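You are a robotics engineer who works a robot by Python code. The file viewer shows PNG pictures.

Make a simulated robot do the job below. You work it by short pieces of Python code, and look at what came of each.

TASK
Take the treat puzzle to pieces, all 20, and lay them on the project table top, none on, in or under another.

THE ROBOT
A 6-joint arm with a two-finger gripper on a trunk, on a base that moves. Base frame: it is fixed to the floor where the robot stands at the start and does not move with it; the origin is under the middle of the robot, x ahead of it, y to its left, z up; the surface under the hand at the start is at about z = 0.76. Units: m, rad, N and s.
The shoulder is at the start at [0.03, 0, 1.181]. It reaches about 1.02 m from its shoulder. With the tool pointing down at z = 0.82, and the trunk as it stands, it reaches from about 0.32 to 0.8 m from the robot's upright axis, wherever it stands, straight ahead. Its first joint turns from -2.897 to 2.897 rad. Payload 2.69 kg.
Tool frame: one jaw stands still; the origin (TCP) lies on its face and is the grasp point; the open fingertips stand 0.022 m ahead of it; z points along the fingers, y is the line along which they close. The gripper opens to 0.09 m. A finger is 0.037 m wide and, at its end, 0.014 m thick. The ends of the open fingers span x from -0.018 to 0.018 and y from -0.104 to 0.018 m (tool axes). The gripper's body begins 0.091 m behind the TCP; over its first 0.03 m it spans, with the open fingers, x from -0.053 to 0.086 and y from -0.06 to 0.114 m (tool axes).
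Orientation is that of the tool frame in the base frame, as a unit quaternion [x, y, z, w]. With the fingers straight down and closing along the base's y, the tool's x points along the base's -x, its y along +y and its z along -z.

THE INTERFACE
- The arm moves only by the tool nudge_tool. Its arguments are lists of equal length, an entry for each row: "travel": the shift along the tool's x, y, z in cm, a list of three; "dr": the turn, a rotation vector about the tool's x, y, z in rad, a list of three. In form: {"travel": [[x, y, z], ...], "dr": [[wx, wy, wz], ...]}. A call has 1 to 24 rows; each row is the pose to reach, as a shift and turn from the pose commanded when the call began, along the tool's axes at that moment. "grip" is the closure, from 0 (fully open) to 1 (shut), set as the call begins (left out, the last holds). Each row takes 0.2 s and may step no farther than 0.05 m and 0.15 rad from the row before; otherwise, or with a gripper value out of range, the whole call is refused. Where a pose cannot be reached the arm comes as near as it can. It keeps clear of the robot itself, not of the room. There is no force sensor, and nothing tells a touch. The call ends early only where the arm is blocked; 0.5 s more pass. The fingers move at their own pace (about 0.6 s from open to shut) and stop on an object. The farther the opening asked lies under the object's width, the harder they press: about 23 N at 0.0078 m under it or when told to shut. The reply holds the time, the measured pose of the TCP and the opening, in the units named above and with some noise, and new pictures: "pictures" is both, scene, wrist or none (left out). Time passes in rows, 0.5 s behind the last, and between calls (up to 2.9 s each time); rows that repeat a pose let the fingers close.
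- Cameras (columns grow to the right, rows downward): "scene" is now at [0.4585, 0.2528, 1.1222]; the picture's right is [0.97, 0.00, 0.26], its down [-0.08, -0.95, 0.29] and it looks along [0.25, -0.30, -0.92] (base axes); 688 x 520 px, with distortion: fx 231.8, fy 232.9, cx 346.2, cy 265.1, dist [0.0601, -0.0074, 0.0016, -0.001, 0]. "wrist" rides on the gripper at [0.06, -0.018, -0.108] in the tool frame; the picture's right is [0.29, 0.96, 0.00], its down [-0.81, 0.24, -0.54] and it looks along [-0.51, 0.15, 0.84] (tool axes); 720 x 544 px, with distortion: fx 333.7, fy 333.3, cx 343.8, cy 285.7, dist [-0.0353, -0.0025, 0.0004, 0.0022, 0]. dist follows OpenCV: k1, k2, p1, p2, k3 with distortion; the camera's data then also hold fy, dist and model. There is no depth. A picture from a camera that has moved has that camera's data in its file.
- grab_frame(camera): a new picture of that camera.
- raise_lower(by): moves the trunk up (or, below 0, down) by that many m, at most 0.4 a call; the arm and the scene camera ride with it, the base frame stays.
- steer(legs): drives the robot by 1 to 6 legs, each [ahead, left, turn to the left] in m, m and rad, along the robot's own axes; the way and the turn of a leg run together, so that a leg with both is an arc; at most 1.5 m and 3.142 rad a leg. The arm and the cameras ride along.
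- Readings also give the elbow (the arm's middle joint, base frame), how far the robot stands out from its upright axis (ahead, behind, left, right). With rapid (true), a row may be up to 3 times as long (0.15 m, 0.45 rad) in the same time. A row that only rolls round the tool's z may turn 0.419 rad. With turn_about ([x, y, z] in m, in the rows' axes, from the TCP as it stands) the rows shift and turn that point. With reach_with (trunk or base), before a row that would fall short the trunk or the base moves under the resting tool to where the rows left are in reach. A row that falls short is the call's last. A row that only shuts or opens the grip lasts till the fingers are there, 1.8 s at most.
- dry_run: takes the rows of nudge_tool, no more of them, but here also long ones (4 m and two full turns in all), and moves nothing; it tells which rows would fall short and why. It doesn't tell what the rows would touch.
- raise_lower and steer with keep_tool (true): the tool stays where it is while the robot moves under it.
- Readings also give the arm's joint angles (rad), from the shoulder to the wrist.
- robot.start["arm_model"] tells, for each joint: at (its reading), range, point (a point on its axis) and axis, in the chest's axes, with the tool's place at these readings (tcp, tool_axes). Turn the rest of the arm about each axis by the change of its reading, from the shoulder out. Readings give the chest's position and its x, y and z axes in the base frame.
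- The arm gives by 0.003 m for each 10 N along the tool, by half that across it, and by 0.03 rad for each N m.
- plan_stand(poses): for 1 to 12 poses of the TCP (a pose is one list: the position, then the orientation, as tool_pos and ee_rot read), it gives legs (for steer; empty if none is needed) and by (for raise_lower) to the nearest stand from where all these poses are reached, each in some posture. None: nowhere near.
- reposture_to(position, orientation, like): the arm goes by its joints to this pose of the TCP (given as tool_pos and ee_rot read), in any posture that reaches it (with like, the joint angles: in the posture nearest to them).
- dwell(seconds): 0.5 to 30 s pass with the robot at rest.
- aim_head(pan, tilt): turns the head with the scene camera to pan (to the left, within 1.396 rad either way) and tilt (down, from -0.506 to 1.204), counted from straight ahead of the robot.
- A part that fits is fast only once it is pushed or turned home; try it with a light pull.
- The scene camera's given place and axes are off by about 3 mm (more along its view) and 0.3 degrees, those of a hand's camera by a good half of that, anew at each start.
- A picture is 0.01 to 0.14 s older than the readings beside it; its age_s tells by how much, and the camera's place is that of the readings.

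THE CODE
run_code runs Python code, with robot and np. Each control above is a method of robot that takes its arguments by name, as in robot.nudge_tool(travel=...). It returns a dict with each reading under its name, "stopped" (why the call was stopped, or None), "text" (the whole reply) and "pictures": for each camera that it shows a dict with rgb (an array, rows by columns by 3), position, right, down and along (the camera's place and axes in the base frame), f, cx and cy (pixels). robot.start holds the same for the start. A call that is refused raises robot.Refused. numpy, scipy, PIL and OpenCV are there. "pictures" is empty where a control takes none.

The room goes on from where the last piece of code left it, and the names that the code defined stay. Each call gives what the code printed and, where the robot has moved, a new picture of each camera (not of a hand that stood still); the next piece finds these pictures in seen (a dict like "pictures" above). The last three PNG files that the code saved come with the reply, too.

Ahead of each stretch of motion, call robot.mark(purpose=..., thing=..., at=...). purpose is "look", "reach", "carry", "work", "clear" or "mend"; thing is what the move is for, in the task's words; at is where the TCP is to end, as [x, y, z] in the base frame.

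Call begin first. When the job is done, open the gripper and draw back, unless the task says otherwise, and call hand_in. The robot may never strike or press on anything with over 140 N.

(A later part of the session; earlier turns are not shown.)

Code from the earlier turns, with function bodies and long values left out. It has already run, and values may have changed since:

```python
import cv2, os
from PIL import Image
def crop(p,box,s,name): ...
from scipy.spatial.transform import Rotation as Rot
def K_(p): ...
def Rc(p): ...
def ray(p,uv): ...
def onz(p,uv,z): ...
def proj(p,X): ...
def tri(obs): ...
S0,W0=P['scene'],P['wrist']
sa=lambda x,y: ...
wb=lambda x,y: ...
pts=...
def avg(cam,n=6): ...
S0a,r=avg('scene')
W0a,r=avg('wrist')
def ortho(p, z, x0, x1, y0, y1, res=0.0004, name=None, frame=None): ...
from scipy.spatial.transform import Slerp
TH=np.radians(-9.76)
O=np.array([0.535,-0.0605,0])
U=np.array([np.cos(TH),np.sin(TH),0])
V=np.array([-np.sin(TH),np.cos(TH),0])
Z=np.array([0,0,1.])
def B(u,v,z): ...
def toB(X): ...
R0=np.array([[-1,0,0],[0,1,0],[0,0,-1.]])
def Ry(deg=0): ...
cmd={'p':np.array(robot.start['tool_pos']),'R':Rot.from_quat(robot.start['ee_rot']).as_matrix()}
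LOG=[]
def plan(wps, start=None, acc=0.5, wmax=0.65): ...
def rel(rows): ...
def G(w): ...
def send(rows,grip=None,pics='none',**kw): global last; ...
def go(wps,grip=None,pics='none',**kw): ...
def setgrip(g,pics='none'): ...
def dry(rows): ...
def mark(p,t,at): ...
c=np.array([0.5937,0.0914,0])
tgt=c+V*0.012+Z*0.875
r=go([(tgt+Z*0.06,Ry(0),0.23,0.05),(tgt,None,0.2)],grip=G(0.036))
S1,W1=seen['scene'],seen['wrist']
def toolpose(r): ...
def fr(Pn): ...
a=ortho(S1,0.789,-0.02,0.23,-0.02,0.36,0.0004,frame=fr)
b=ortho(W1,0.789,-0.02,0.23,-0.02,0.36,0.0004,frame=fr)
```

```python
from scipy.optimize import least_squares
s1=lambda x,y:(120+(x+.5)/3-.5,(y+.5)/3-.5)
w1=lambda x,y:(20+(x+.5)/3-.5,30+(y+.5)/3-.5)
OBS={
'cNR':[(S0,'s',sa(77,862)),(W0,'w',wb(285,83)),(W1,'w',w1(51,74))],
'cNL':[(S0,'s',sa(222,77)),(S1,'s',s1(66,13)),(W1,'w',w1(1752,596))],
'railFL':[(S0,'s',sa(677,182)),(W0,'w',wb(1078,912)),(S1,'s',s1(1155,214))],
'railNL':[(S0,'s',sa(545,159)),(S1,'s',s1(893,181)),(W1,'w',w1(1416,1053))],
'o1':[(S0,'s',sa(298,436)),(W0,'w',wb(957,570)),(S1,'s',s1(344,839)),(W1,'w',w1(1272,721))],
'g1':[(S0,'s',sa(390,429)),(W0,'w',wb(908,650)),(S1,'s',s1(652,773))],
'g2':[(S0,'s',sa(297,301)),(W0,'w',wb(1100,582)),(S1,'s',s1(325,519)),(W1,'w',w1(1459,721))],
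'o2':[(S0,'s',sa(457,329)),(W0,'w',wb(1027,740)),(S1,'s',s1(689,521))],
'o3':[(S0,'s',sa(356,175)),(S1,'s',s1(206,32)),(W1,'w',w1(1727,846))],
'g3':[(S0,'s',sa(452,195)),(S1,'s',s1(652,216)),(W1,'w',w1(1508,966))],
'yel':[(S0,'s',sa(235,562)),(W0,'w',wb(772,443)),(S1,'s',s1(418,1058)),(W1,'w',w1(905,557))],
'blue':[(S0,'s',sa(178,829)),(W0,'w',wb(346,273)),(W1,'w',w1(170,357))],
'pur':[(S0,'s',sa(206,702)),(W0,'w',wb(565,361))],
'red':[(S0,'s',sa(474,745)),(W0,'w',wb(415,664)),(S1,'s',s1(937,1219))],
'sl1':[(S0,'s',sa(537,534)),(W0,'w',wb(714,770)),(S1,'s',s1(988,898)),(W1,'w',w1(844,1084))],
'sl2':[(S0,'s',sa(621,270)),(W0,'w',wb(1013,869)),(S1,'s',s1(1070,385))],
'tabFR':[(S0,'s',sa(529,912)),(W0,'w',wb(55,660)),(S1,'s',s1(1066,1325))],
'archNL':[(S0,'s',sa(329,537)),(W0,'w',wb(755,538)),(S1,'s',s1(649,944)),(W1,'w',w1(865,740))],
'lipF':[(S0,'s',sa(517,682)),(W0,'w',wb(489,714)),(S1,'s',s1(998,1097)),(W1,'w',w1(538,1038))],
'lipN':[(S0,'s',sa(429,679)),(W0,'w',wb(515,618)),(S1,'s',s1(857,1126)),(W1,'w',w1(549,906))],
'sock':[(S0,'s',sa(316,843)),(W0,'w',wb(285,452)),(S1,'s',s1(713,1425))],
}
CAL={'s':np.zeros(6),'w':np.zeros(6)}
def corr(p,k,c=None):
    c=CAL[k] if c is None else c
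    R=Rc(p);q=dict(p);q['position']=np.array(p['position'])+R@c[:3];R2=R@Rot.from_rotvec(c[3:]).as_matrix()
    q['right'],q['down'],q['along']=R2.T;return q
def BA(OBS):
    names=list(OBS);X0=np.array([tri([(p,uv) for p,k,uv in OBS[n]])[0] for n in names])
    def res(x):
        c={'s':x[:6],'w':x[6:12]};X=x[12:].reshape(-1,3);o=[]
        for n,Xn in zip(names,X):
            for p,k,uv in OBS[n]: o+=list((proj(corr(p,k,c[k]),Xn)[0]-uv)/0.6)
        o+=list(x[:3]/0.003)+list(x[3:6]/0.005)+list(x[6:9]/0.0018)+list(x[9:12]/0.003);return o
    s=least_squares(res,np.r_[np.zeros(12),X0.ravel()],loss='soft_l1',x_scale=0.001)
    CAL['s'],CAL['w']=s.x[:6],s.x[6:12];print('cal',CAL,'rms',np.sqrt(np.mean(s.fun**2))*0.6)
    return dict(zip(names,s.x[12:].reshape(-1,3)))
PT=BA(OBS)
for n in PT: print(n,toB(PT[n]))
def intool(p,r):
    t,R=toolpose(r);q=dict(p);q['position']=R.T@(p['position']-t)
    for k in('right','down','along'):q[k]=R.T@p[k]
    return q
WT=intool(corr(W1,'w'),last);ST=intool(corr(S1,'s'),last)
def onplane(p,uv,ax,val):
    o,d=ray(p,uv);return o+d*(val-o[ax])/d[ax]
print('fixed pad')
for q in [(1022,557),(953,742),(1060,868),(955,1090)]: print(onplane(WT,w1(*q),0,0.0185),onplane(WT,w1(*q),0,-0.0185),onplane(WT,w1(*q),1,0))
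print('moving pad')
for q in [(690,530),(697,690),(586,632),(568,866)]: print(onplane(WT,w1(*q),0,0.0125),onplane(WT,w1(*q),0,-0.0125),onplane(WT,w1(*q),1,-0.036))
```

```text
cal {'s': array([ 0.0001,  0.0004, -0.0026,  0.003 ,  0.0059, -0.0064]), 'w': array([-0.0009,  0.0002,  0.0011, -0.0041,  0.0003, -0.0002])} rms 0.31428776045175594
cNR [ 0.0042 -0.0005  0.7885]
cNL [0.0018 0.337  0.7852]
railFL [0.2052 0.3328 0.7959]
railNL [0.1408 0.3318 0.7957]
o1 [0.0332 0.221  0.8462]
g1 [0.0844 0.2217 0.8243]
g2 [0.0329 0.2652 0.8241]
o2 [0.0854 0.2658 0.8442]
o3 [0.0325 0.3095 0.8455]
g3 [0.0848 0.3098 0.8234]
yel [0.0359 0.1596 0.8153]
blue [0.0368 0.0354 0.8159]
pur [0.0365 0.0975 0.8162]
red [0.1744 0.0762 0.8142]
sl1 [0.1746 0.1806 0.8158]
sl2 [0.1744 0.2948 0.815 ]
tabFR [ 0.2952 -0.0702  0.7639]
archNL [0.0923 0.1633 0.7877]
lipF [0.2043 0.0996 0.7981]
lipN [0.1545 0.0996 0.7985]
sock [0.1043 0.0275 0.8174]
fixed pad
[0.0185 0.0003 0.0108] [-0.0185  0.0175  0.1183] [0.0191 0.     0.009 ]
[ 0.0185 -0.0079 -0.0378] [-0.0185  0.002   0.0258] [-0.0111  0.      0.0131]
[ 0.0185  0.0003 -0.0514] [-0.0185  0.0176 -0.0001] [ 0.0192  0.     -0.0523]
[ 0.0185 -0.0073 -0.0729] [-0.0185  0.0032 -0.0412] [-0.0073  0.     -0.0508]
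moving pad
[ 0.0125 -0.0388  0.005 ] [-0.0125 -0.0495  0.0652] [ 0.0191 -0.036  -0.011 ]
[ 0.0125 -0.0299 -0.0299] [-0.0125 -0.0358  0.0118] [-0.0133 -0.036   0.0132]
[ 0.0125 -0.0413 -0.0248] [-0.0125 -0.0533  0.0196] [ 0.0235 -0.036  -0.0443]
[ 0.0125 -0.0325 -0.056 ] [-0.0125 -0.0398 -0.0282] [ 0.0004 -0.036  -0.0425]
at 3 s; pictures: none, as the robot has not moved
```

```python
for a,b in [((480,1450),(640,490)),((470,1460),(645,485)),((500,1440),(640,470))]:
    print(tri([(ST,s1(*a)),(WT,w1(*b))]))
for x in (0.02,0.025,0.03): print('pivot',onplane(WT,(18,428),0,x))
# outline of jaws on the x=0 plane
for q in [(630,414),(580,435),(690,440),(724,510),(500,457),(440,497),(340,562),(220,625),(0,765)]: print('mov',q,onplane(WT,w1(*q),0,0.0),onplane(WT,w1(*q),0,0.012))
for q in [(1035,545),(1100,572),(1148,640),(1185,778),(1270,803),(1305,940),(1440,1190)]: print('fix',q,onplane(WT,w1(*q),0,0.015))
print('tip from scene',[onplane(ST,s1(*q),2,0.02) for q in [(205,1135),(460,1092)]])
W0T=intool(corr(W0,'w'),robot.start)
for q in [(40,131),(85,165),(92,235)]: print('open',onplane(W0T,q,0,0.0),onplane(W0T,q,0,0.012))
S1c,W1c=corr(S1,'s'),corr(W1,'w')
# diameters
def diam(p,a,b,X):
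    d=np.linalg.norm(X-p['position']);return d*np.arccos(ray(p,a)[1]@ray(p,b)[1])
print('knob',diam(W1c,w1(859,545),w1(954,545),PT['yel']-Z*0.003),'stem',diam(W1c,w1(878,500),w1(945,497),PT['yel']-Z*0.02))
print('peg',diam(S1c,s1(641,523),s1(724,523),PT['o2']-Z*0.008),diam(S1c,s1(281,518),s1(378,522),PT['g2']-Z*0.008))
print('slider knob',diam(S1c,s1(1066,338),s1(1062,437),PT['sl2']-Z*0.002),'red',diam(S1c,s1(912,1240),s1(964,1200),PT['red']))
print('disc',diam(W1c,w1(797,503),w1(1028,503),B(0.036,0.16,0.789)))
print('disc centre',tri([(S1c,s1(423,994)),(W1c,w1(912,503))]))
print('table edge under board', [toB(onz(W1c,w1(*q),z)) for q in [(128,78),(1705,566)] for z in (0.76,0.764)])
```

```text
(array([-0.0038, -0.0541,  0.0217]), [12.7, 12.7])
(array([-0.0023, -0.0532,  0.0201]), [12.7, 12.7])
(array([-0.0046, -0.0556,  0.0242]), [15.2, 15.2])
pivot [ 0.02   -0.0429 -0.0879]
pivot [ 0.025  -0.0398 -0.0904]
pivot [ 0.03   -0.0368 -0.093 ]
mov (630, 414) [ 0.     -0.0663  0.0807] [ 0.012  -0.0567  0.0426]
mov (580, 435) [ 0.     -0.0693  0.0622] [ 0.012  -0.0591  0.0278]
mov (690, 440) [ 0.     -0.054   0.0758] [ 0.012  -0.0468  0.0386]
mov (724, 510) [ 0.     -0.0415  0.0467] [ 0.012  -0.0369  0.0154]
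mov (500, 457) [ 0.     -0.0751  0.0429] [ 0.012  -0.0637  0.0124]
mov (440, 497) [ 0.     -0.0753  0.0232] [ 0.012  -0.0639 -0.0033]
mov (340, 562) [ 0.     -0.0758 -0.0012] [ 0.012  -0.0643 -0.0228]
mov (220, 625) [ 0.     -0.0779 -0.0196] [ 0.012  -0.066  -0.0375]
mov (0, 765) [ 0.     -0.0789 -0.0457] [ 0.012  -0.0667 -0.0583]
fix (1035, 545) [0.015  0.0041 0.0274]
fix (1100, 572) [0.015  0.0135 0.0241]
fix (1148, 640) [0.015  0.0175 0.0044]
fix (1185, 778) [ 0.015   0.0162 -0.0273]
fix (1270, 803) [ 0.015   0.0251 -0.0278]
fix (1305, 940) [ 0.015   0.0226 -0.0482]
fix (1440, 1190) [ 0.015   0.0251 -0.0703]
tip from scene [array([0.0175, 0.0118, 0.02  ]), array([-0.0156,  0.0108,  0.02  ])]
open [ 0.     -0.1488  0.056 ] [ 0.012  -0.1225  0.0231]
open [-0.     -0.1119  0.0311] [ 0.012  -0.093   0.0032]
open [ 0.     -0.0787 -0.0179] [ 0.012  -0.0666 -0.0359]
knob 0.016967627055861065 stem 0.012907835859123334
peg 0.013248226312544546 0.014007579465347095
slider knob 0.0175889284262384 red 0.019384179640648022
disc 0.04566719849988807
disc centre (array([0.5963, 0.0903, 0.7891]), [0.1, 0.1])
table edge under board [array([ 0.006 , -0.0074,  0.76  ]), array([ 0.0053, -0.0045,  0.764 ]), array([0.0026, 0.3441, 0.76  ]), array([0.0021, 0.3406, 0.764 ])]
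at 3 s; pictures: none, as the robot has not moved
```

```python
FF=np.array([0.001,0.0002,-0.0007])   # steady offset of the arm, fed forward
g=B(0.036,0.1596+0.009,0.817)+FF
go([(g+V*0.003+Z*0.012,None,0.12,0.008),(g,None,0.05)])
r=setgrip(1.0)
```

```text
t 3.9 rows 4 B [0.0364 0.1686 0.8182] err mm [-0.6 -0.3  1.9] rot [-0.004 -0.004  0.002] w 0.036 stop None
t 4.4 rows 1 B [0.0363 0.1682 0.8178] err mm [-0.8 -0.7  1.5] rot [-0.004 -0.004  0.002] w 0.0159 stop None
at 4 s; pictures: scene, wrist
```

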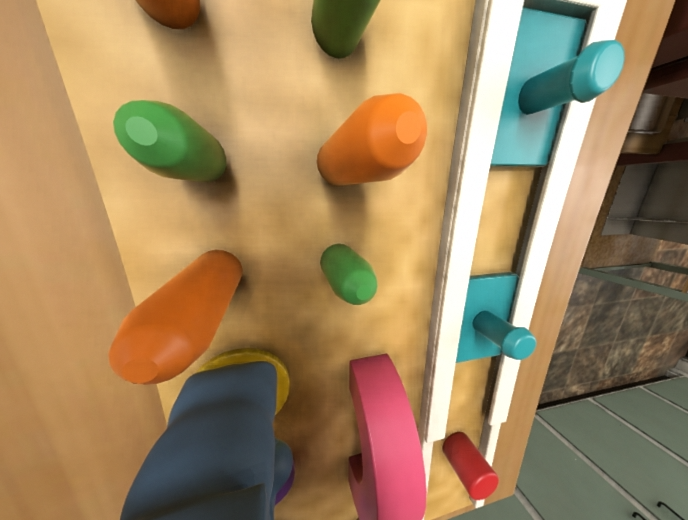

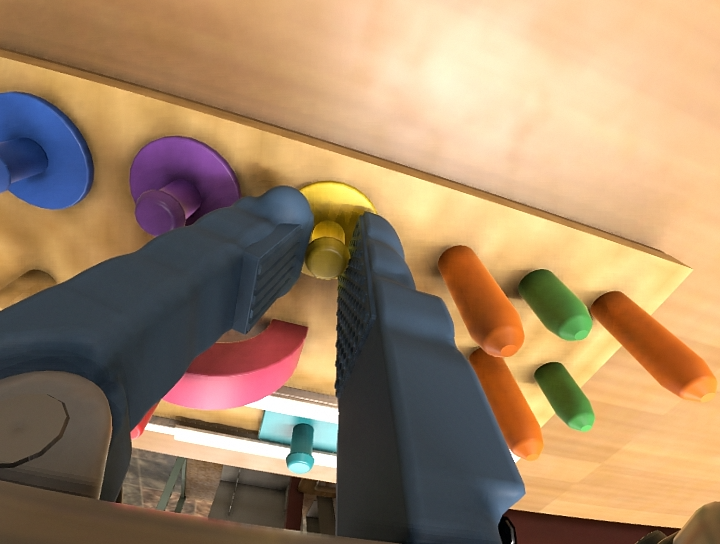

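```python
S2,W2=seen['scene'],seen['wrist']
mark('carry','yellow lid',B(-0.085,0.12,0.80))
p=cmd['p'].copy()
r=go([(p+Z*0.04,None,0.06,0.012),(B(-0.07,0.13,0.856),None,0.2)])
```

```text
t 6.5 rows 8 B [-0.0712  0.1286  0.8593] err mm [-1.5 -1.2  3.3] rot [-0.004 -0.004  0.002] w 0.0159 stop None
at 6 s; pictures: scene, wrist
```

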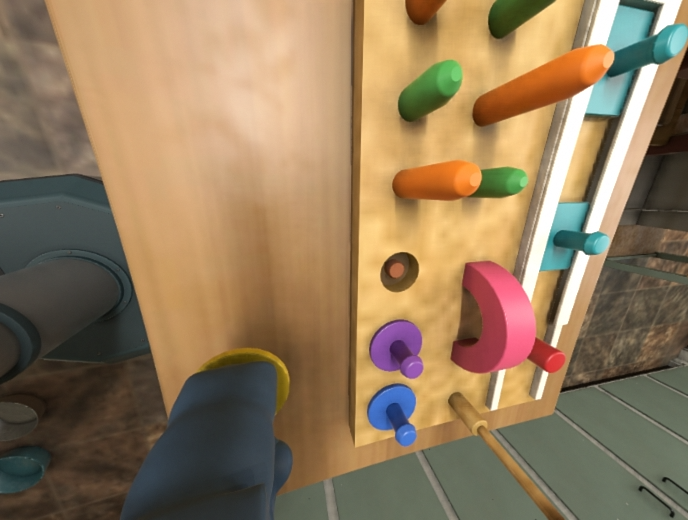

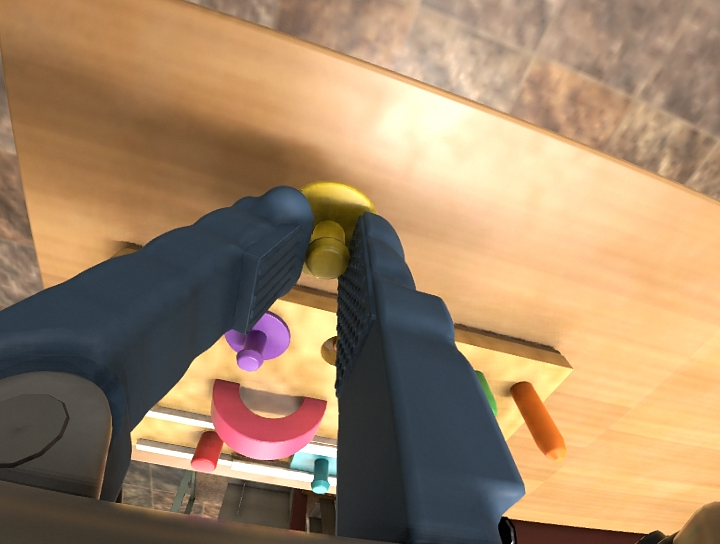

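```python
S3,r=avg('scene');W3,r=avg('wrist');S3c,W3c=corr(S3,'s'),corr(W3,'w')
crop(S3,(340,230,460,330),10,'a.png')
crop(S3,(330,200,600,470),4,'b.png')
crop(W3,(130,270,600,510),3,'c.png')
print({k:v for k,v in r.items() if k!='pictures'})
```

```text
{'stopped': None, 'text': 'taken', 'taken': ''}
at 6 s; pictures: a.png, b.png, c.png
```

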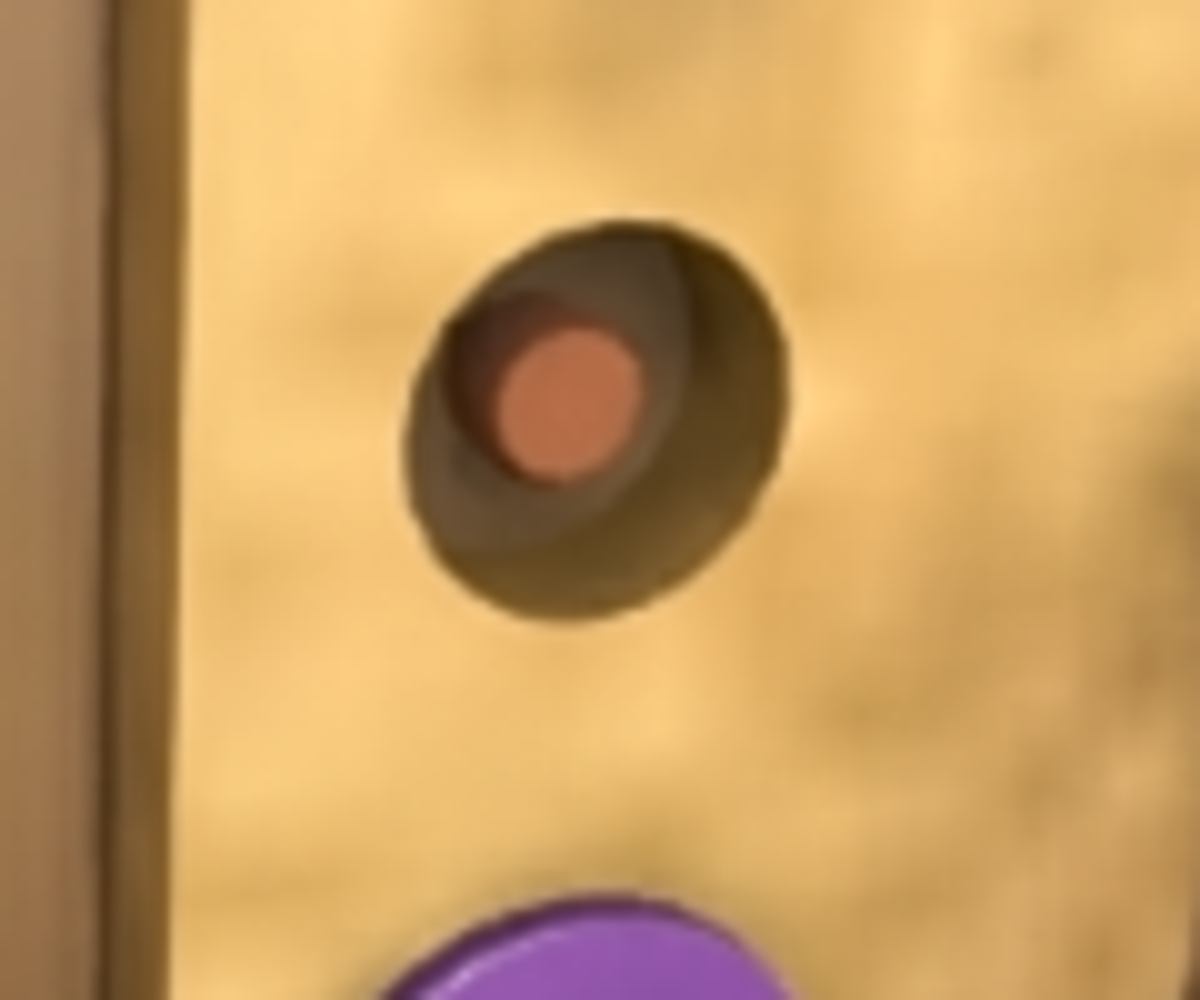

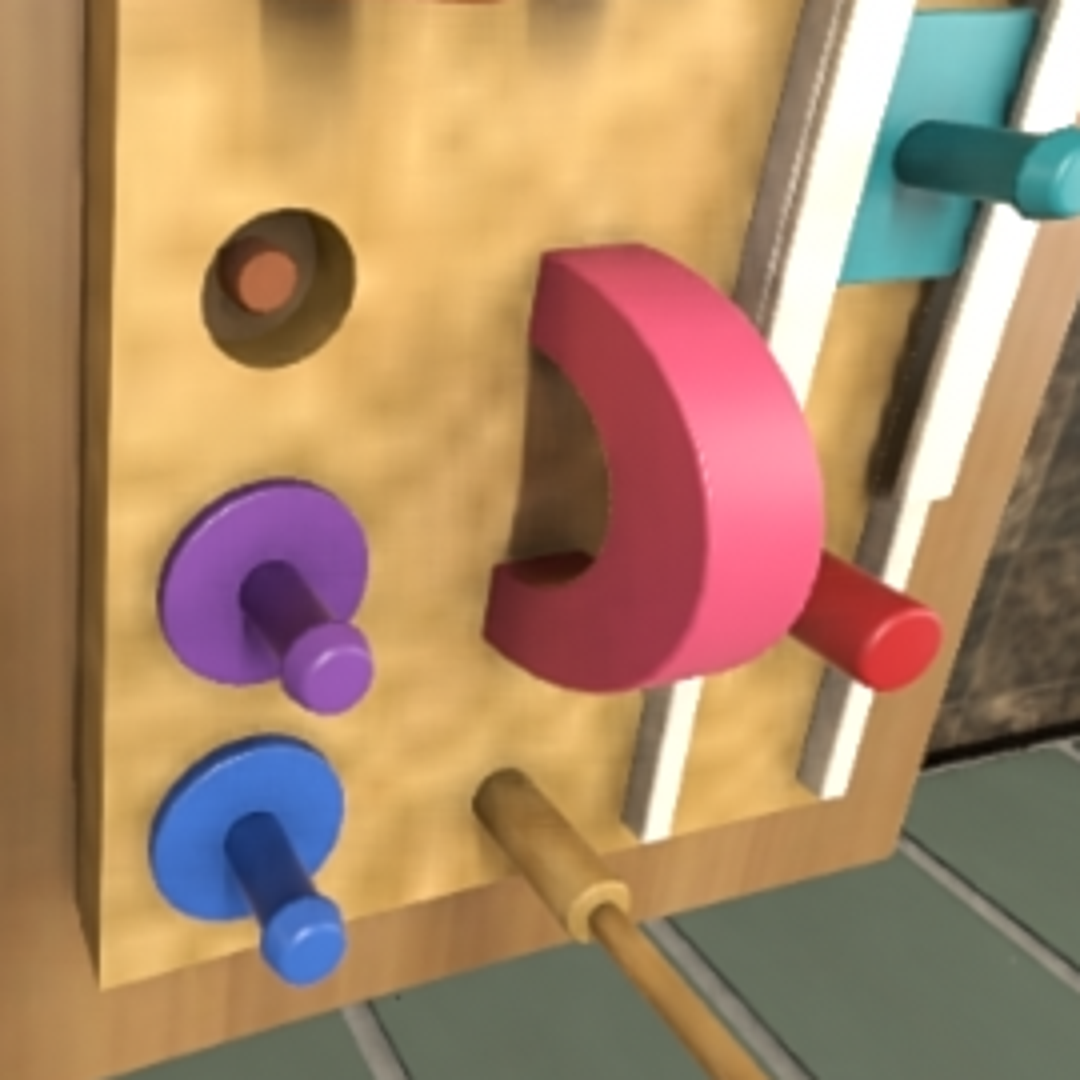

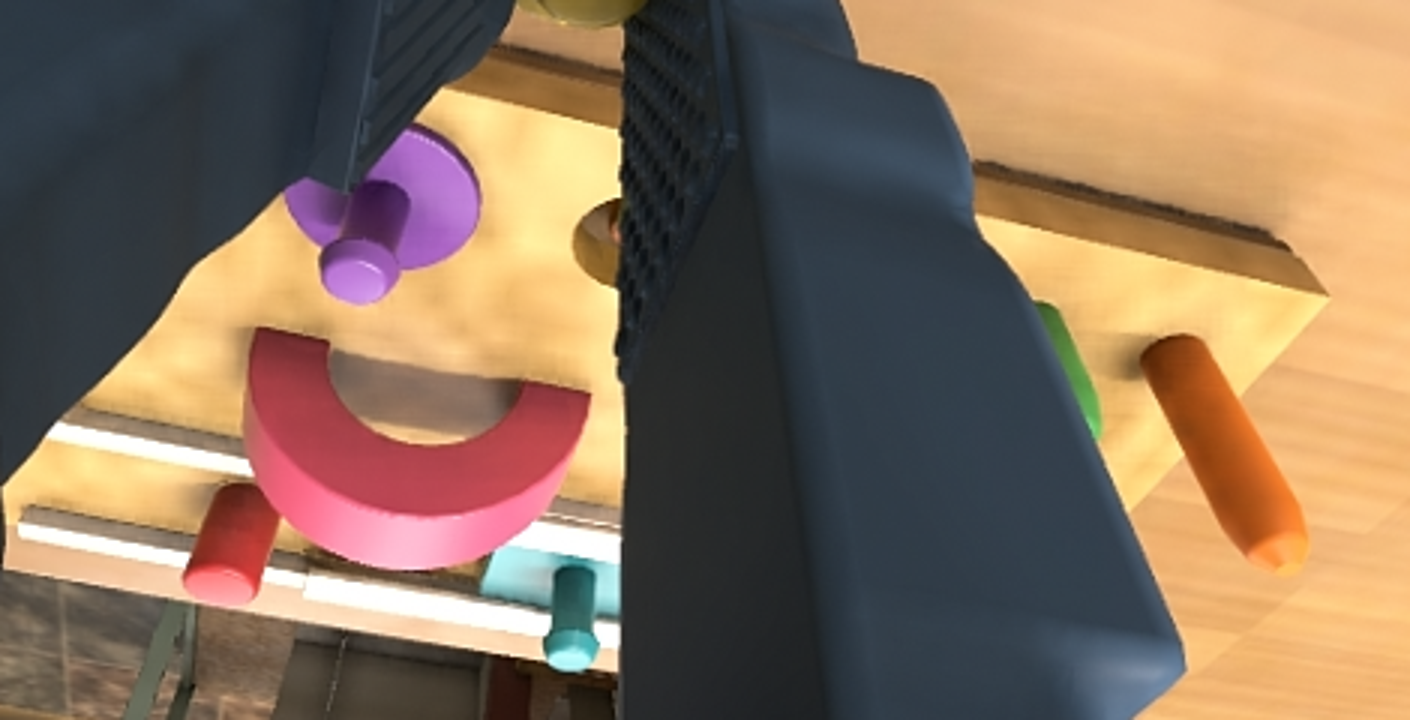

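```python
s3=lambda x,y:(340+(x+.5)/10-.5,230+(y+.5)/10-.5)
s3b=lambda x,y:(330+(x+.5)/4-.5,200+(y+.5)/4-.5)
w3=lambda x,y:(130+(x+.5)/3-.5,270+(y+.5)/3-.5)
def circ(Q):
    A=np.c_[2*Q[:,:2],np.ones(len(Q))];s=np.linalg.lstsq(A,(Q[:,:2]**2).sum(1),rcond=None)[0];return s[:2],np.sqrt(s[2]+s[:2]@s[:2])
rim=[(630,219),(740,262),(790,390),(750,520),(660,598),(560,622),(450,578),(403,450),(440,335),(520,257)]
c0,r0=circ(np.array([toB(onz(S3c,s3(*q),0.786)) for q in rim]));print('rim',c0,r0)
bot=[(668,240),(690,300),(682,390),(640,465),(570,525),(490,552),(445,545)]
for z in (0.776,0.772,0.769,0.766,0.763,0.760):
    Q=np.array([toB(onz(S3c,s3(*q),z)) for q in bot]);print(z,(np.linalg.norm(Q[:,:2]-c0,axis=1)*1000).round(1))
top=[(580,327),(630,345),(643,395),(610,462),(555,484),(505,460),(497,405),(530,348)]
for z in (0.782,0.779,0.776,0.773): print('treat',z,circ(np.array([toB(onz(S3c,s3(*q),z)) for q in top])))
OBS['cNR']+=[(S3,'s',s3b(100,989))]
OBS['cNL']+=[(W3,'w',w3(1329,294)),(W2,'w',(693,267))]
OBS['cNRb']=[(S3,'s',s3b(80,912)),(W1,'w',w1(128,78)),(W0,'w',wb(313,66))]
OBS['cNLb']=[(W3,'w',w3(1292,252)),(W1,'w',w1(1705,566)),(S0,'s',sa(205,83))]
OBS['tabFR']+=[(S3,'s',s3b(895,855))]
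OBS['red']+=[(S3,'s',s3b(900,648)),(W3,'w',w3(219,583))]
OBS['blue']+=[(S3,'s',s3b(307,948))];OBS['pur']+=[(S3,'s',s3b(332,679)),(W3,'w',w3(359,281))]
OBS['sl1']+=[(W3,'w',w3(572,658))];OBS['o3']+=[(W3,'w',w3(1288,566))]
OBS['archNL']+=[(S3,'s',s3b(541,252)),(W3,'w',w3(591,392))]
OBS['archNR']=[(S3,'s',s3b(484,635)),(W3,'w',w3(255,327)),(W0,'w',wb(484,436))]
OBS['sock']+=[(S3,'s',s3b(601,912))]
OBS['lipF']+=[(S3,'s',s3b(951,495))]
OBS['railEndN']=[(S3,'s',s3b(643,841)),(S1,'s',s1(801,1350))]
OBS['railEndF']=[(S3,'s',s3b(843,797)),(S1,'s',s1(962,1305))]
OBS['tabNR']=[(W0,'w',(86,11)),(W3,'w',(1,0))][:1]
OBS.pop('tabNR')
PT=BA(OBS)
for n in PT: print(n,toB(PT[n]))
im=S3['rgb'].astype(float)
print('floor',im[255:259,398:402].mean((0,1)),'wall',im[284:288,398:404].mean((0,1)),'table',im[260:280,320:340].mean((0,1)),'board',im[230:240,380:410].mean((0,1)))
```

```text
rim [0.0363 0.1589] 0.01592805070728254
0.776 [15.2 14.  12.7 12.  12.6 14.2 14.7]
0.772 [16.1 15.8 15.3 14.9 15.  15.6 15.5]
0.769 [17.  17.3 17.3 17.  16.9 16.9 16.4]
0.766 [18.1 18.9 19.4 19.2 18.8 18.3 17.4]
0.763 [19.4 20.6 21.4 21.3 20.8 19.8 18.5]
0.76 [20.7 22.3 23.5 23.5 22.8 21.5 19.8]
treat 0.782 (array([0.0357, 0.1593]), np.float64(0.006297955315578201))
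treat 0.779 (array([0.0374, 0.1581]), np.float64(0.006421989171723896))
treat 0.776 (array([0.039, 0.157]), np.float64(0.006546023027866276))
treat 0.773 (array([0.0406, 0.1559]), np.float64(0.0066700568840034466))
cal {'s': array([ 0.0003,  0.0006, -0.0024,  0.0027,  0.0045, -0.0078]), 'w': array([-0.0012,  0.0004,  0.0012, -0.0029,  0.    , -0.0006])} rms 0.3935752737593436
cNR [ 0.0043 -0.0014  0.7878]
cNL [0.0018 0.3364 0.7857]
railFL [0.2051 0.3325 0.7955]
railNL [0.1409 0.3316 0.7952]
o1 [0.0332 0.2206 0.846 ]
g1 [0.0846 0.2212 0.8237]
g2 [0.0329 0.2649 0.8239]
o2 [0.0857 0.2655 0.8435]
o3 [0.0326 0.309  0.8458]
g3 [0.0848 0.3096 0.8231]
yel [0.036  0.1592 0.8152]
blue [0.0371 0.0344 0.815 ]
pur [0.0353 0.0978 0.8168]
red [0.175  0.0756 0.8136]
sl1 [0.1742 0.1804 0.8163]
sl2 [0.1746 0.2946 0.8143]
tabFR [ 0.296  -0.0712  0.7629]
archNL [0.0924 0.1628 0.7871]
lipF [0.2044 0.0996 0.7982]
lipN [0.1547 0.0992 0.7982]
sock [0.1045 0.0269 0.8174]
cNRb [ 0.0045 -0.0009  0.7702]
cNLb [0.0014 0.3346 0.7705]
archNR [0.095  0.0712 0.786 ]
railEndN [0.1441 0.008  0.7937]
railEndF [0.2069 0.0078 0.7943]
floor [82.0625 62.75   40.875 ] wall [102.6667  76.1667  36.125 ] table [169.56   129.5425  84.2075] board [226.0567 179.24   105.0167]
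at 6 s; pictures: none, as the robot has not moved
```

```python
S1c,W1c,S2c,W2c,S3c,W3c,S0c,W0c=[corr(p,k) for p,k in ((S1,'s'),(W1,'w'),(S2,'s'),(W2,'w'),(S3,'s'),(W3,'w'),(S0a,'s'),(W0a,'w'))]
def hp(im):
    g=np.log(im.astype(np.float32).mean(2)+1);return cv2.GaussianBlur(g,(0,0),1.5)-cv2.GaussianBlur(g,(0,0),10)
def sweep(a,b,box,zs):
    o=[]
    for z in zs:
        A=hp(ortho(a,z,*box,0.0005,frame=fr))[12:-12,12:-12];Bb=hp(ortho(b,z,*box,0.0005,frame=fr))[12:-12,12:-12]
        o.append(np.corrcoef(A.ravel(),Bb.ravel())[0,1])
    return zs[int(np.argmax(o))].round(4),round(max(o),2)
zs=np.arange(0.755,0.78,0.0005)
for n,a,b in (('S1S3',S1c,S3c),('S2S3',S2c,S3c),('S0S3',S0c,S3c),('S0S1',S0c,S1c)): print(n,sweep(a,b,(-0.07,-0.015,0.17,0.30),zs))
for n,a,b in (('W0W1',W0c,W1c),('W1S3',W1c,S3c),('W2S2',W2c,S2c),('W1S1',W1c,S1c)): print(n,sweep(a,b,(-0.06,-0.015,0.17,0.26),zs))
print('near edge',[toB(onz(S3c,q,0.77)) for q in [(46,0),(104,190),(165,410)]],[toB(onz(W3c,q,0.77)) for q in [(180,0),(450,87),(719,200)]])
print('right edge',[toB(onz(S3c,q,0.77)) for q in [(285,491),(420,452),(553,413)]])
print('far edge',[toB(onz(S1c,q,0.77)) for q in [(578,0),(520,250),(476,440)]])
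def test(p,R):
    dry([(np.array(p),R)])
for u,v in [(0.174,0.31),(0.14,0.54),(0.08,0.54),(0.04,0.54)]:
    print(u,v,B(u,v,0.82),np.hypot(*B(u,v,0)[:2]));test(B(u,v,0.825),Ry(0))
```

```text
S1S3 (np.float64(0.7775), np.float64(0.69))
S2S3 (np.float64(0.755), np.float64(0.09))
S0S3 (np.float64(0.762), np.float64(0.55))
S0S1 (np.float64(0.7615), np.float64(0.87))
W0W1 (np.float64(0.7625), np.float64(0.1))
W1S3 (np.float64(0.758), np.float64(0.57))
W2S2 (np.float64(0.7695), np.float64(0.18))
W1S1 (np.float64(0.7625), np.float64(0.13))
near edge [array([-0.1331,  0.2879,  0.77  ]), array([-0.1342,  0.2132,  0.77  ]), array([-0.1341,  0.0637,  0.77  ])] [array([-0.1387,  0.0274,  0.77  ]), array([-0.1414,  0.1635,  0.77  ]), array([-0.1395,  0.3527,  0.77  ])]
right edge [array([-0.0579, -0.0558,  0.77  ]), array([ 0.0876, -0.062 ,  0.77  ]), array([ 0.2808, -0.0582,  0.77  ])]
far edge [array([0.2815, 0.3909, 0.77  ]), array([0.2915, 0.2013, 0.77  ]), array([ 0.2887, -0.0576,  0.77  ])]
0.174 0.31 [0.759  0.2155 0.82  ] 0.7890366687962136
every row is in reach
0.14 0.54 [0.7645 0.448  0.82  ] 0.8860835411412055
would fall short: row 1 (row 1: the arm is stretched; short by 0.089 m and 0.0 rad; no clear posture reaches the last pose from here; it does with the base 0.2 m ahead and 0.0 to the left; with reach_with the robot looks for a place from which the rows are in reach)
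0.08 0.54 [0.7054 0.4581 0.82  ] 0.8410960202205366
would fall short: row 1 (row 1: the arm is stretched; short by 0.043 m and 0.0 rad; no clear posture reaches the last pose from here; it does with the base 0.071 m ahead and 0.071 to the left; it does with the tool turned by [0.297, -0.436, 0.0] rad about the base axes; with reach_with the robot looks for a place from which the rows are in reach)
0.04 0.54 [0.666  0.4649 0.82  ] 0.8121831674344259
would fall short: row 1 (row 1: the arm is stretched; short by 0.012 m and 0.0 rad; the last pose is in reach with the trunk moved by -0.1 m; with reach_with the robot looks for a place from which the rows are in reach)
at 6 s; pictures: scene, wrist
```

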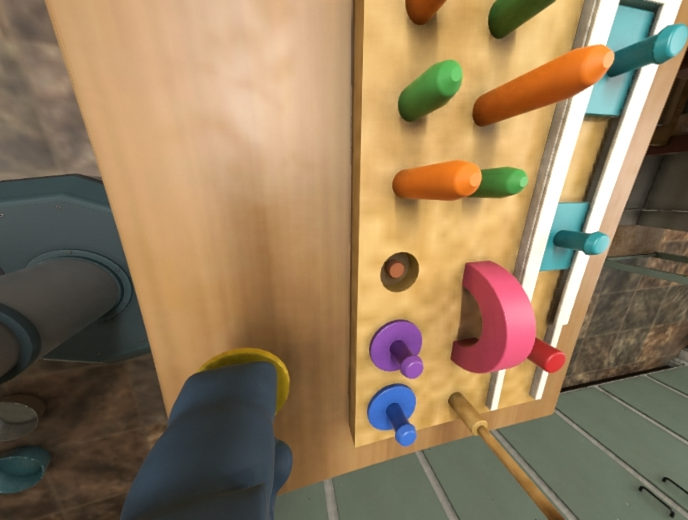

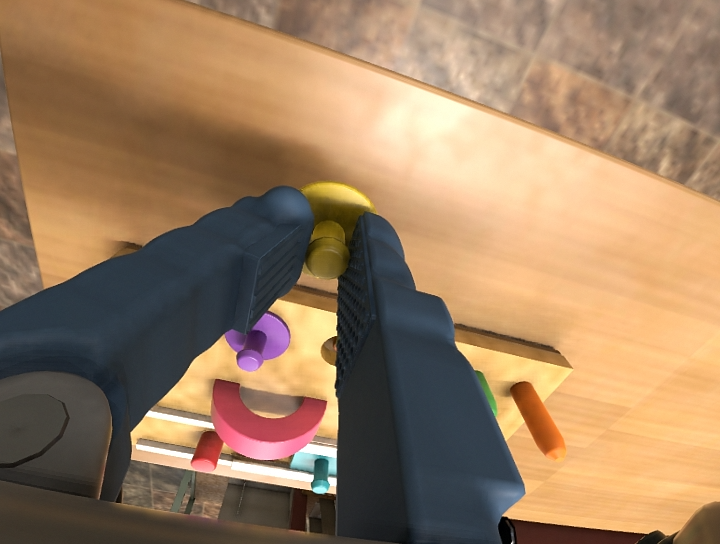

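```python
def cropg(p,box,s,name,gam=1.0):
    im=Image.fromarray((255*(p['rgb']/255.)**gam).astype(np.uint8)).crop(box)
    im.resize((im.width*s,im.height*s),Image.BICUBIC).save(name)
cropg(W3,(440,300,600,400),9,'a.png',0.8)
cropg(W0a,(105,165,225,245),10,'b.png',0.8)
cropg(S0a,(325,290,405,390),10,'c.png',0.8)
im=S3['rgb'].astype(float)
for n,s in (('floor',im[255:259,398:402]),('floor2',im[279:283,386:390]),('under arch',im[312:326,466:474]),('table',im[260:280,320:340]),('board',im[230:240,380:410])):
    m=s.mean((0,1));print(n,m,m/m[0])
```

```text
floor [82.0625 62.75   40.875 ] [1.     0.7647 0.4981]
floor2 [98.6875 74.875  48.4375] [1.     0.7587 0.4908]
under arch [93.2232 64.2857 39.6607] [1.     0.6896 0.4254]
table [169.56   129.5425  84.2075] [1.     0.764  0.4966]
board [226.0567 179.24   105.0167] [1.     0.7929 0.4646]
at 6 s; pictures: a.png, b.png, c.png
```

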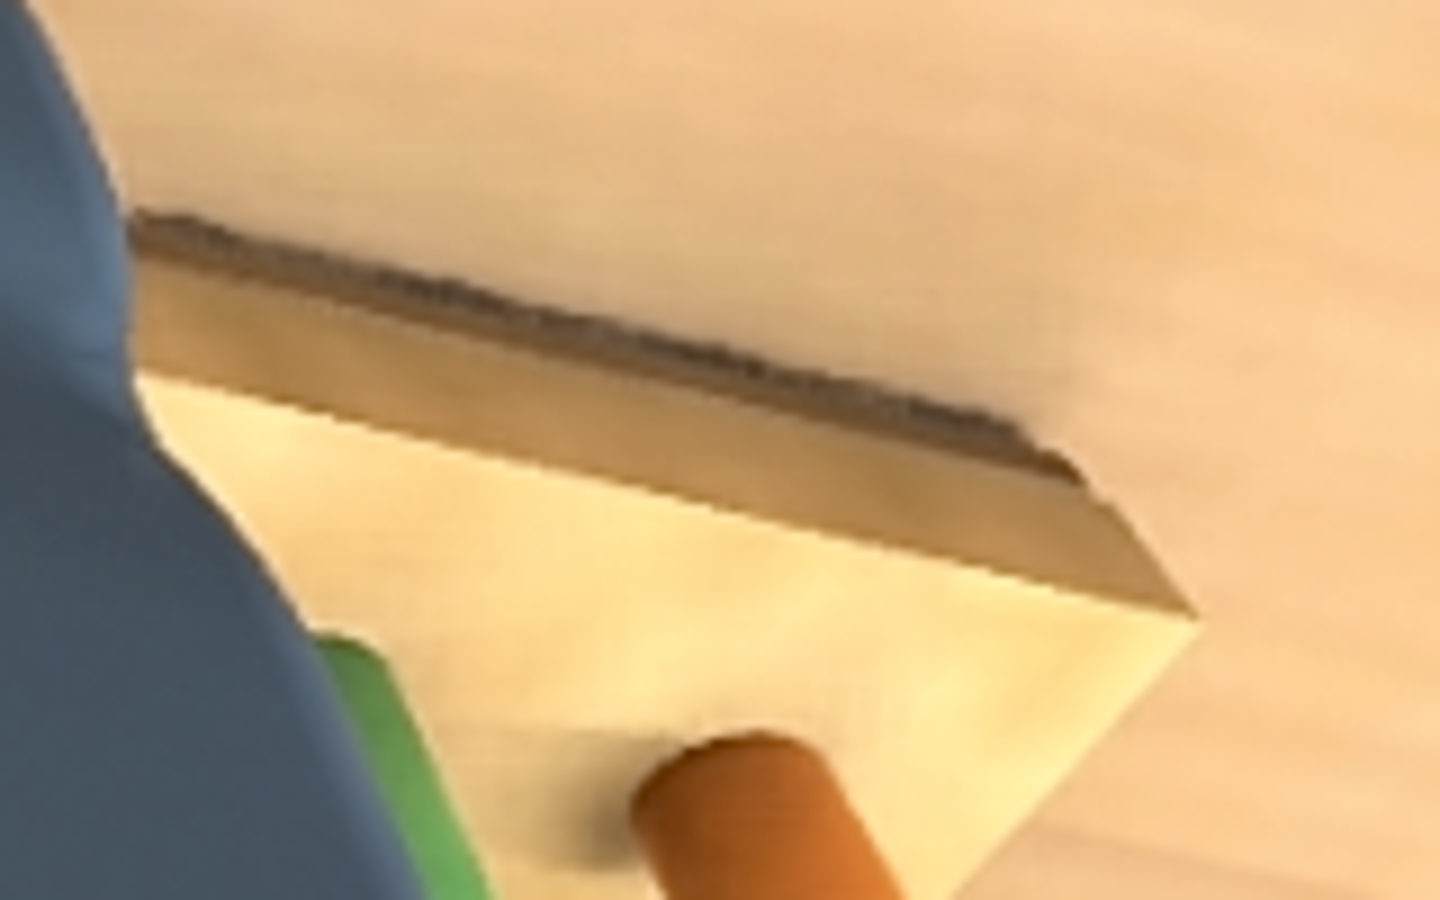

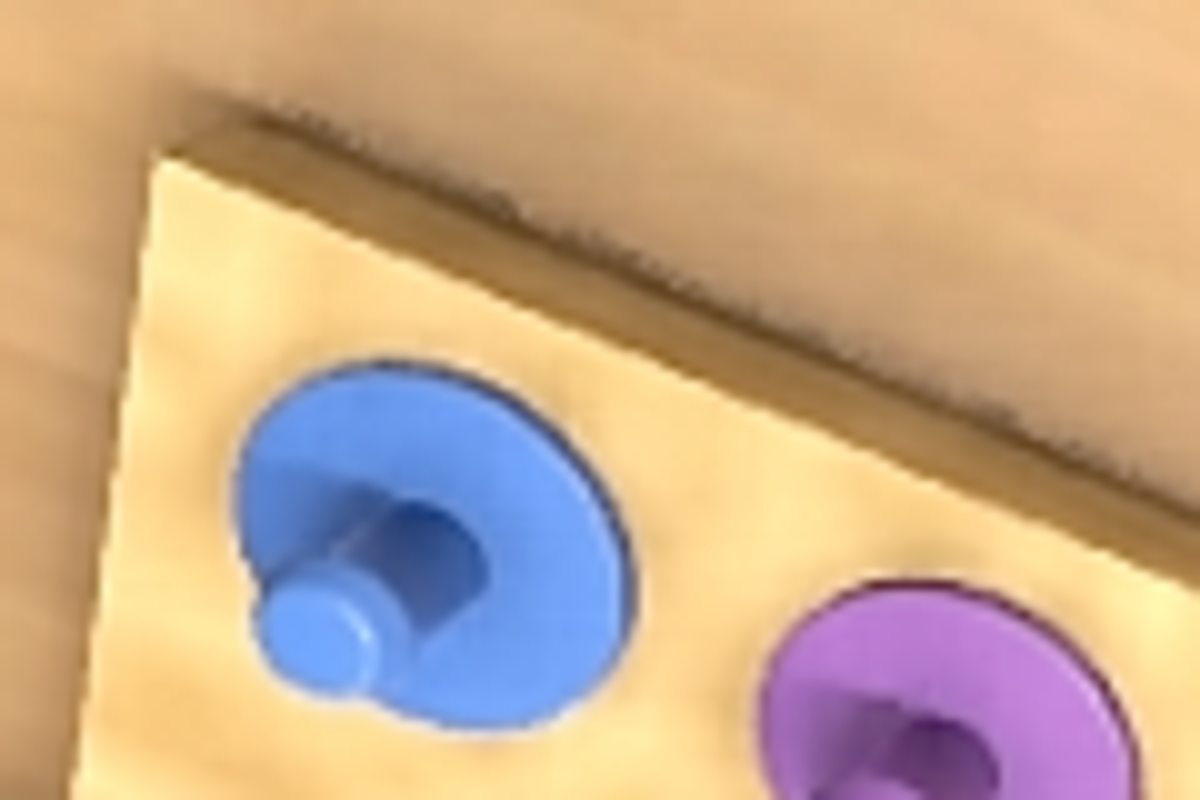

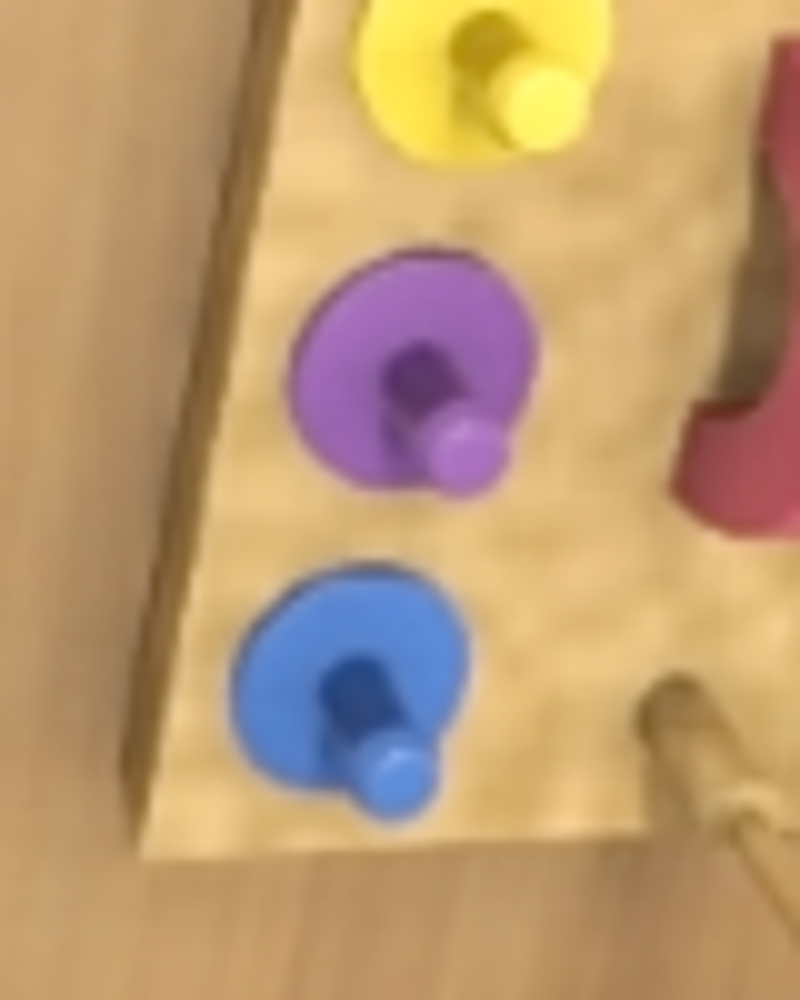

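```python
AM=robot.start['arm_model'];JI=[0,1,3,4,5,6]
q0=np.array(AM['at']);AX=np.array(AM['axis']);PTS=np.array(AM['point']);RNG=np.array(AM['range'])
def fk(q):
    R=np.eye(3);t=np.zeros(3);js=[];ax=[]
    for k,j in enumerate(JI):
        a=R@AX[j];p=R@PTS[j]+t;js.append(p);ax.append(a/np.linalg.norm(a))
        Rj=Rot.from_rotvec(ax[-1]*(q[k]-q0[j])).as_matrix();R=Rj@R;t=Rj@(t-p)+p
    return R@np.array(AM['tcp'])+t,R@np.array(AM['tool_axes']).T,np.array(js),np.array(ax)
def ik(p,R,q,chest):
    q=np.array(q,float)
    for it in range(60):
        t,Rt,js,ax=fk(q);e=np.r_[p-chest-t,0.3*Rot.from_matrix(R@Rt.T).as_rotvec()]
        if np.linalg.norm(e)<2e-4:break
        J=np.vstack([np.cross(ax,t-js).T,0.3*ax.T]);dq=J.T@np.linalg.solve(J@J.T+1e-4*np.eye(6),e)
        q=np.clip(q+dq*min(1,0.3/np.abs(dq).max()),RNG[JI,0],RNG[JI,1])
    return q,np.linalg.norm(e),js+chest
qn=lambda r:np.array(r['joint angles'])[JI]
print(fk(qn(last))[0]+last['chest position'],last['tool_pos'])
ZT=0.762
print('near edge',[toB(onz(S3c,q,ZT))[:2] for q in [(46,0),(104,190),(165,410)]],[toB(onz(W3c,q,ZT))[:2] for q in [(180,0),(450,87),(719,200)]])
print('right edge',[toB(onz(S3c,q,ZT))[:2] for q in [(285,491),(420,452),(553,413)]],[toB(onz(W0c,q,ZT))[:2] for q in [(86,11),(75,130),(64,325)]])
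print('far edge',[toB(onz(S1c,q,ZT))[:2] for q in [(578,0),(520,250),(476,440)]])
def flip_pose(th,phi,upiv,vb):
    phi=np.radians(phi);z=np.cos(phi)*V+np.sin(phi)*U;y=-Z;R=np.array([np.cross(y,z),y,z]).T
    piv=B(upiv,vb+0.025,ZT);p=piv-U*0.183
    Q=Rot.from_rotvec(V*np.radians(th)).as_matrix();p=piv+Q@(p-piv)
    if th>90: p=p+Z*0.034*abs(np.cos(np.radians(th)))+U*0.034*(1-abs(np.cos(np.radians(th))))*0
    return p,Q@R
def interp(p0,R0_,p1,R1,n):
    s=Slerp([0,1],Rot.from_matrix([R0_,R1]));return [(p0+(p1-p0)*t,s(t).as_matrix()) for t in np.linspace(0,1,n+1)[1:]]
for ru,rv in [(-0.5375,-0.031),(-0.475,-0.031),(-0.475,0.03)]:
  for phi in (10,25):
    ch=B(ru,rv,1.18);q=qn(last);p,R=flip_pose(0,phi,0.0,0.03)
    for a,b in interp(B(0,0.15,0.9),Ry(-80),p,R,12): q,e,js=ik(a,b,q,ch)
    print('stand',ru,rv,'phi',phi)
    for th in range(0,161,10):
        q,e,js=ik(*flip_pose(th,phi,0.0,0.03),q,ch)
        if th in(0,50,90,130,150,160): print('  ',th,q.round(2),round(e,4),'wrist r',np.linalg.norm((js[4]-ch)[:2]).round(3))
```

```text
[0.4859 0.0783 0.8626] [0.4866, 0.0783, 0.8593]
near edge [array([-0.1373,  0.2914]), array([-0.1385,  0.213 ]), array([-0.1383,  0.0563])] [array([-0.1391,  0.024 ]), array([-0.1418,  0.1656]), array([-0.1399,  0.3625])]
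right edge [array([-0.0584, -0.069 ]), array([ 0.0941, -0.0755]), array([ 0.2967, -0.0715])] [array([-0.1358, -0.0712]), array([-0.0171, -0.0706]), array([ 0.2963, -0.0708])]
far edge [array([0.2915, 0.3968]), array([0.302 , 0.1989]), array([ 0.299 , -0.0714])]
stand -0.5375 -0.031 phi 10
   0 [0.66 1.6  1.86 1.27 1.47 1.27] 0.0 wrist r 0.347
   50 [0.56 1.15 2.07 1.3  1.41 2.36] 0.0 wrist r 0.42
   90 [0.46 1.1  1.73 1.24 1.49 3.  ] 0.1325 wrist r 0.557
   130 [0.4  1.37 1.09 1.22 1.67 3.  ] 0.445 wrist r 0.697
   150 [0.38 1.66 0.58 1.27 1.8  3.  ] 0.6144 wrist r 0.745
   160 [0.38 1.84 0.25 1.3  1.85 3.  ] 0.7091 wrist r 0.75
stand -0.5375 -0.031 phi 25
   0 [0.7  1.64 1.98 1.48 1.52 1.09] 0.0 wrist r 0.285
   50 [0.56 1.03 2.25 1.52 1.23 2.24] 0.0001 wrist r 0.378
   90 [0.43 0.96 1.81 1.17 1.25 3.  ] 0.155 wrist r 0.553
   130 [0.36 1.36 0.97 1.   1.67 3.  ] 0.4781 wrist r 0.731
   150 [0.34 1.77 0.22 1.09 1.95 3.  ] 0.654 wrist r 0.773
   160 [0.33 1.79 0.26 1.06 1.99 3.  ] 0.6748 wrist r 0.76
stand -0.475 -0.031 phi 10
   0 [0.77 1.64 1.97 1.19 1.38 1.15] 0.0 wrist r 0.291
   50 [0.64 1.16 2.22 1.26 1.36 2.21] 0.0 wrist r 0.362
   90 [0.5  1.05 1.92 1.22 1.45 3.  ] 0.0902 wrist r 0.497
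   130 [0.42 1.26 1.39 1.19 1.62 3.  ] 0.3917 wrist r 0.636
   150 [0.4  1.47 1.05 1.2  1.72 3.  ] 0.5329 wrist r 0.685
   160 [0.4  1.59 0.86 1.23 1.77 3.  ] 0.6047 wrist r 0.701
stand -0.475 -0.031 phi 25
   0 [0.86 1.7  2.06 1.37 1.43 0.97] 0.0 wrist r 0.231
   50 [0.64 1.05 2.4  1.51 1.2  2.07] 0.0001 wrist r 0.32
   90 [0.46 0.9  2.01 1.19 1.21 3.  ] 0.1131 wrist r 0.492
   130 [0.38 1.22 1.3  0.98 1.57 3.  ] 0.4263 wrist r 0.669
   150 [0.36 1.52 0.82 1.   1.81 3.  ] 0.5713 wrist r 0.731
   160 [0.36 1.75 0.42 1.08 1.96 3.  ] 0.6669 wrist r 0.75
stand -0.475 0.03 phi 10
   0 [0.93 1.61 1.89 1.01 1.37 1.27] 0.0 wrist r 0.327
   50 [0.78 1.15 2.14 1.09 1.37 2.31] 0.0 wrist r 0.391
   90 [0.61 1.07 1.85 1.1  1.49 3.  ] 0.103 wrist r 0.519
   130 [0.52 1.29 1.31 1.11 1.68 3.  ] 0.4001 wrist r 0.653
   150 [0.49 1.51 0.95 1.14 1.79 3.  ] 0.5439 wrist r 0.7
   160 [0.48 1.64 0.73 1.17 1.85 3.  ] 0.6202 wrist r 0.716
stand -0.475 0.03 phi 25
   0 [1.04 1.65 2.   1.18 1.36 1.11] 0.0 wrist r 0.27
   50 [0.8  1.04 2.32 1.31 1.18 2.18] 0.0001 wrist r 0.349
   90 [0.58 0.92 1.94 1.06 1.26 3.  ] 0.1228 wrist r 0.512
   130 [0.47 1.25 1.23 0.91 1.64 3.  ] 0.4278 wrist r 0.684
   150 [0.44 1.57 0.69 0.96 1.9  3.  ] 0.5787 wrist r 0.744
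   160 [0.41 1.84 0.19 0.97 2.01 3.  ] 0.6698 wrist r 0.761
at 6 s; pictures: none, as the robot has not moved
```

```python
SM=np.mean([toolpose(rr)[1].T@(S['position']-toolpose(rr)[0]) for rr,S in ((robot.start,S0),)],0)
print('settled tool from camera',toB(S3['position']-toolpose(last)[1]@np.array([-0.0242,0.0863,-0.073])),toB(cmd['p']))
mark('carry','yellow lid',B(0.255,0.149,0.797))
r=robot.steer(legs=[[0.06,-0.01,0.0]]);last=r
print(r['text'])
```

```text
settled tool from camera [-0.0707  0.1291  0.859 ] [-0.07   0.13   0.856]
time_s: 7.8
tool_pos: [0.5474, 0.069, 0.8592]
ee_rot: [0.084, 0.996, -0.002, 0.001]
grip_width: 0.0159
joint angles: [-0.173, 0.771, 0.0, 2.068, -0.014, 0.298, 0.354]
elbow: [0.3977, 0.0452, 1.4452]
trunk travel left (down, up): [-0.25, 0.29]
robot x, y, heading: [0.0609, -0.0104, -0.003]
stands out: [0.571, 0.27, 0.27, 0.27]
chest position: [0.0648, -0.0097, 1.1816]
chest axes: [[1.0, -0.0001, -0.0035], [0.0001, 1.0, -0.0005], [0.0035, 0.0005, 1.0]]
head pan, tilt: [-0.265, 0.305]
at 8 s; pictures: scene, wrist
```

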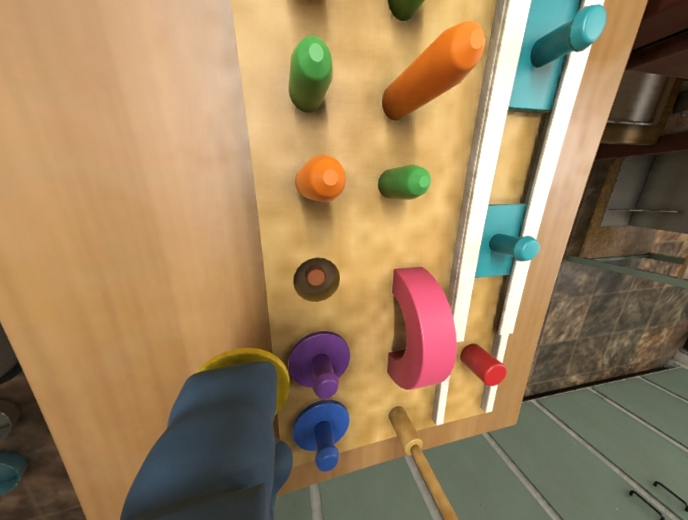

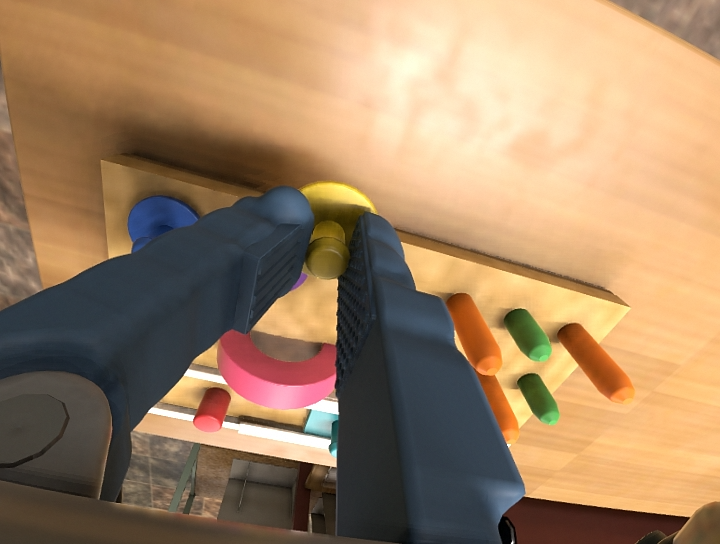

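```python
def overlay(p,k,pts_,name,s=2,box=None):
    q=corr(p,k);im=np.array(Image.fromarray(p['rgb']).resize((p['rgb'].shape[1]*s,p['rgb'].shape[0]*s),Image.BICUBIC))
    for X in pts_:
        if (np.array(X)-q['position'])@q['along']<0.01: continue
        uv=(proj(q,X)[0]+.5)*s-.5
        if np.abs(uv).max()<5000: cv2.drawMarker(im,tuple(int(round(a)) for a in uv),(0,0,0),cv2.MARKER_CROSS,9,1)
    if box: im=im[box[1]*s:box[3]*s,box[0]*s:box[2]*s]
    Image.fromarray(im).save(name)
S4,W4=seen['scene'],seen['wrist']
overlay(S4,'s',PT.values(),'a.png',3,(220,0,640,520));overlay(W4,'w',PT.values(),'b.png',2)
```

```text
at 8 s; pictures: a.png, b.png
```

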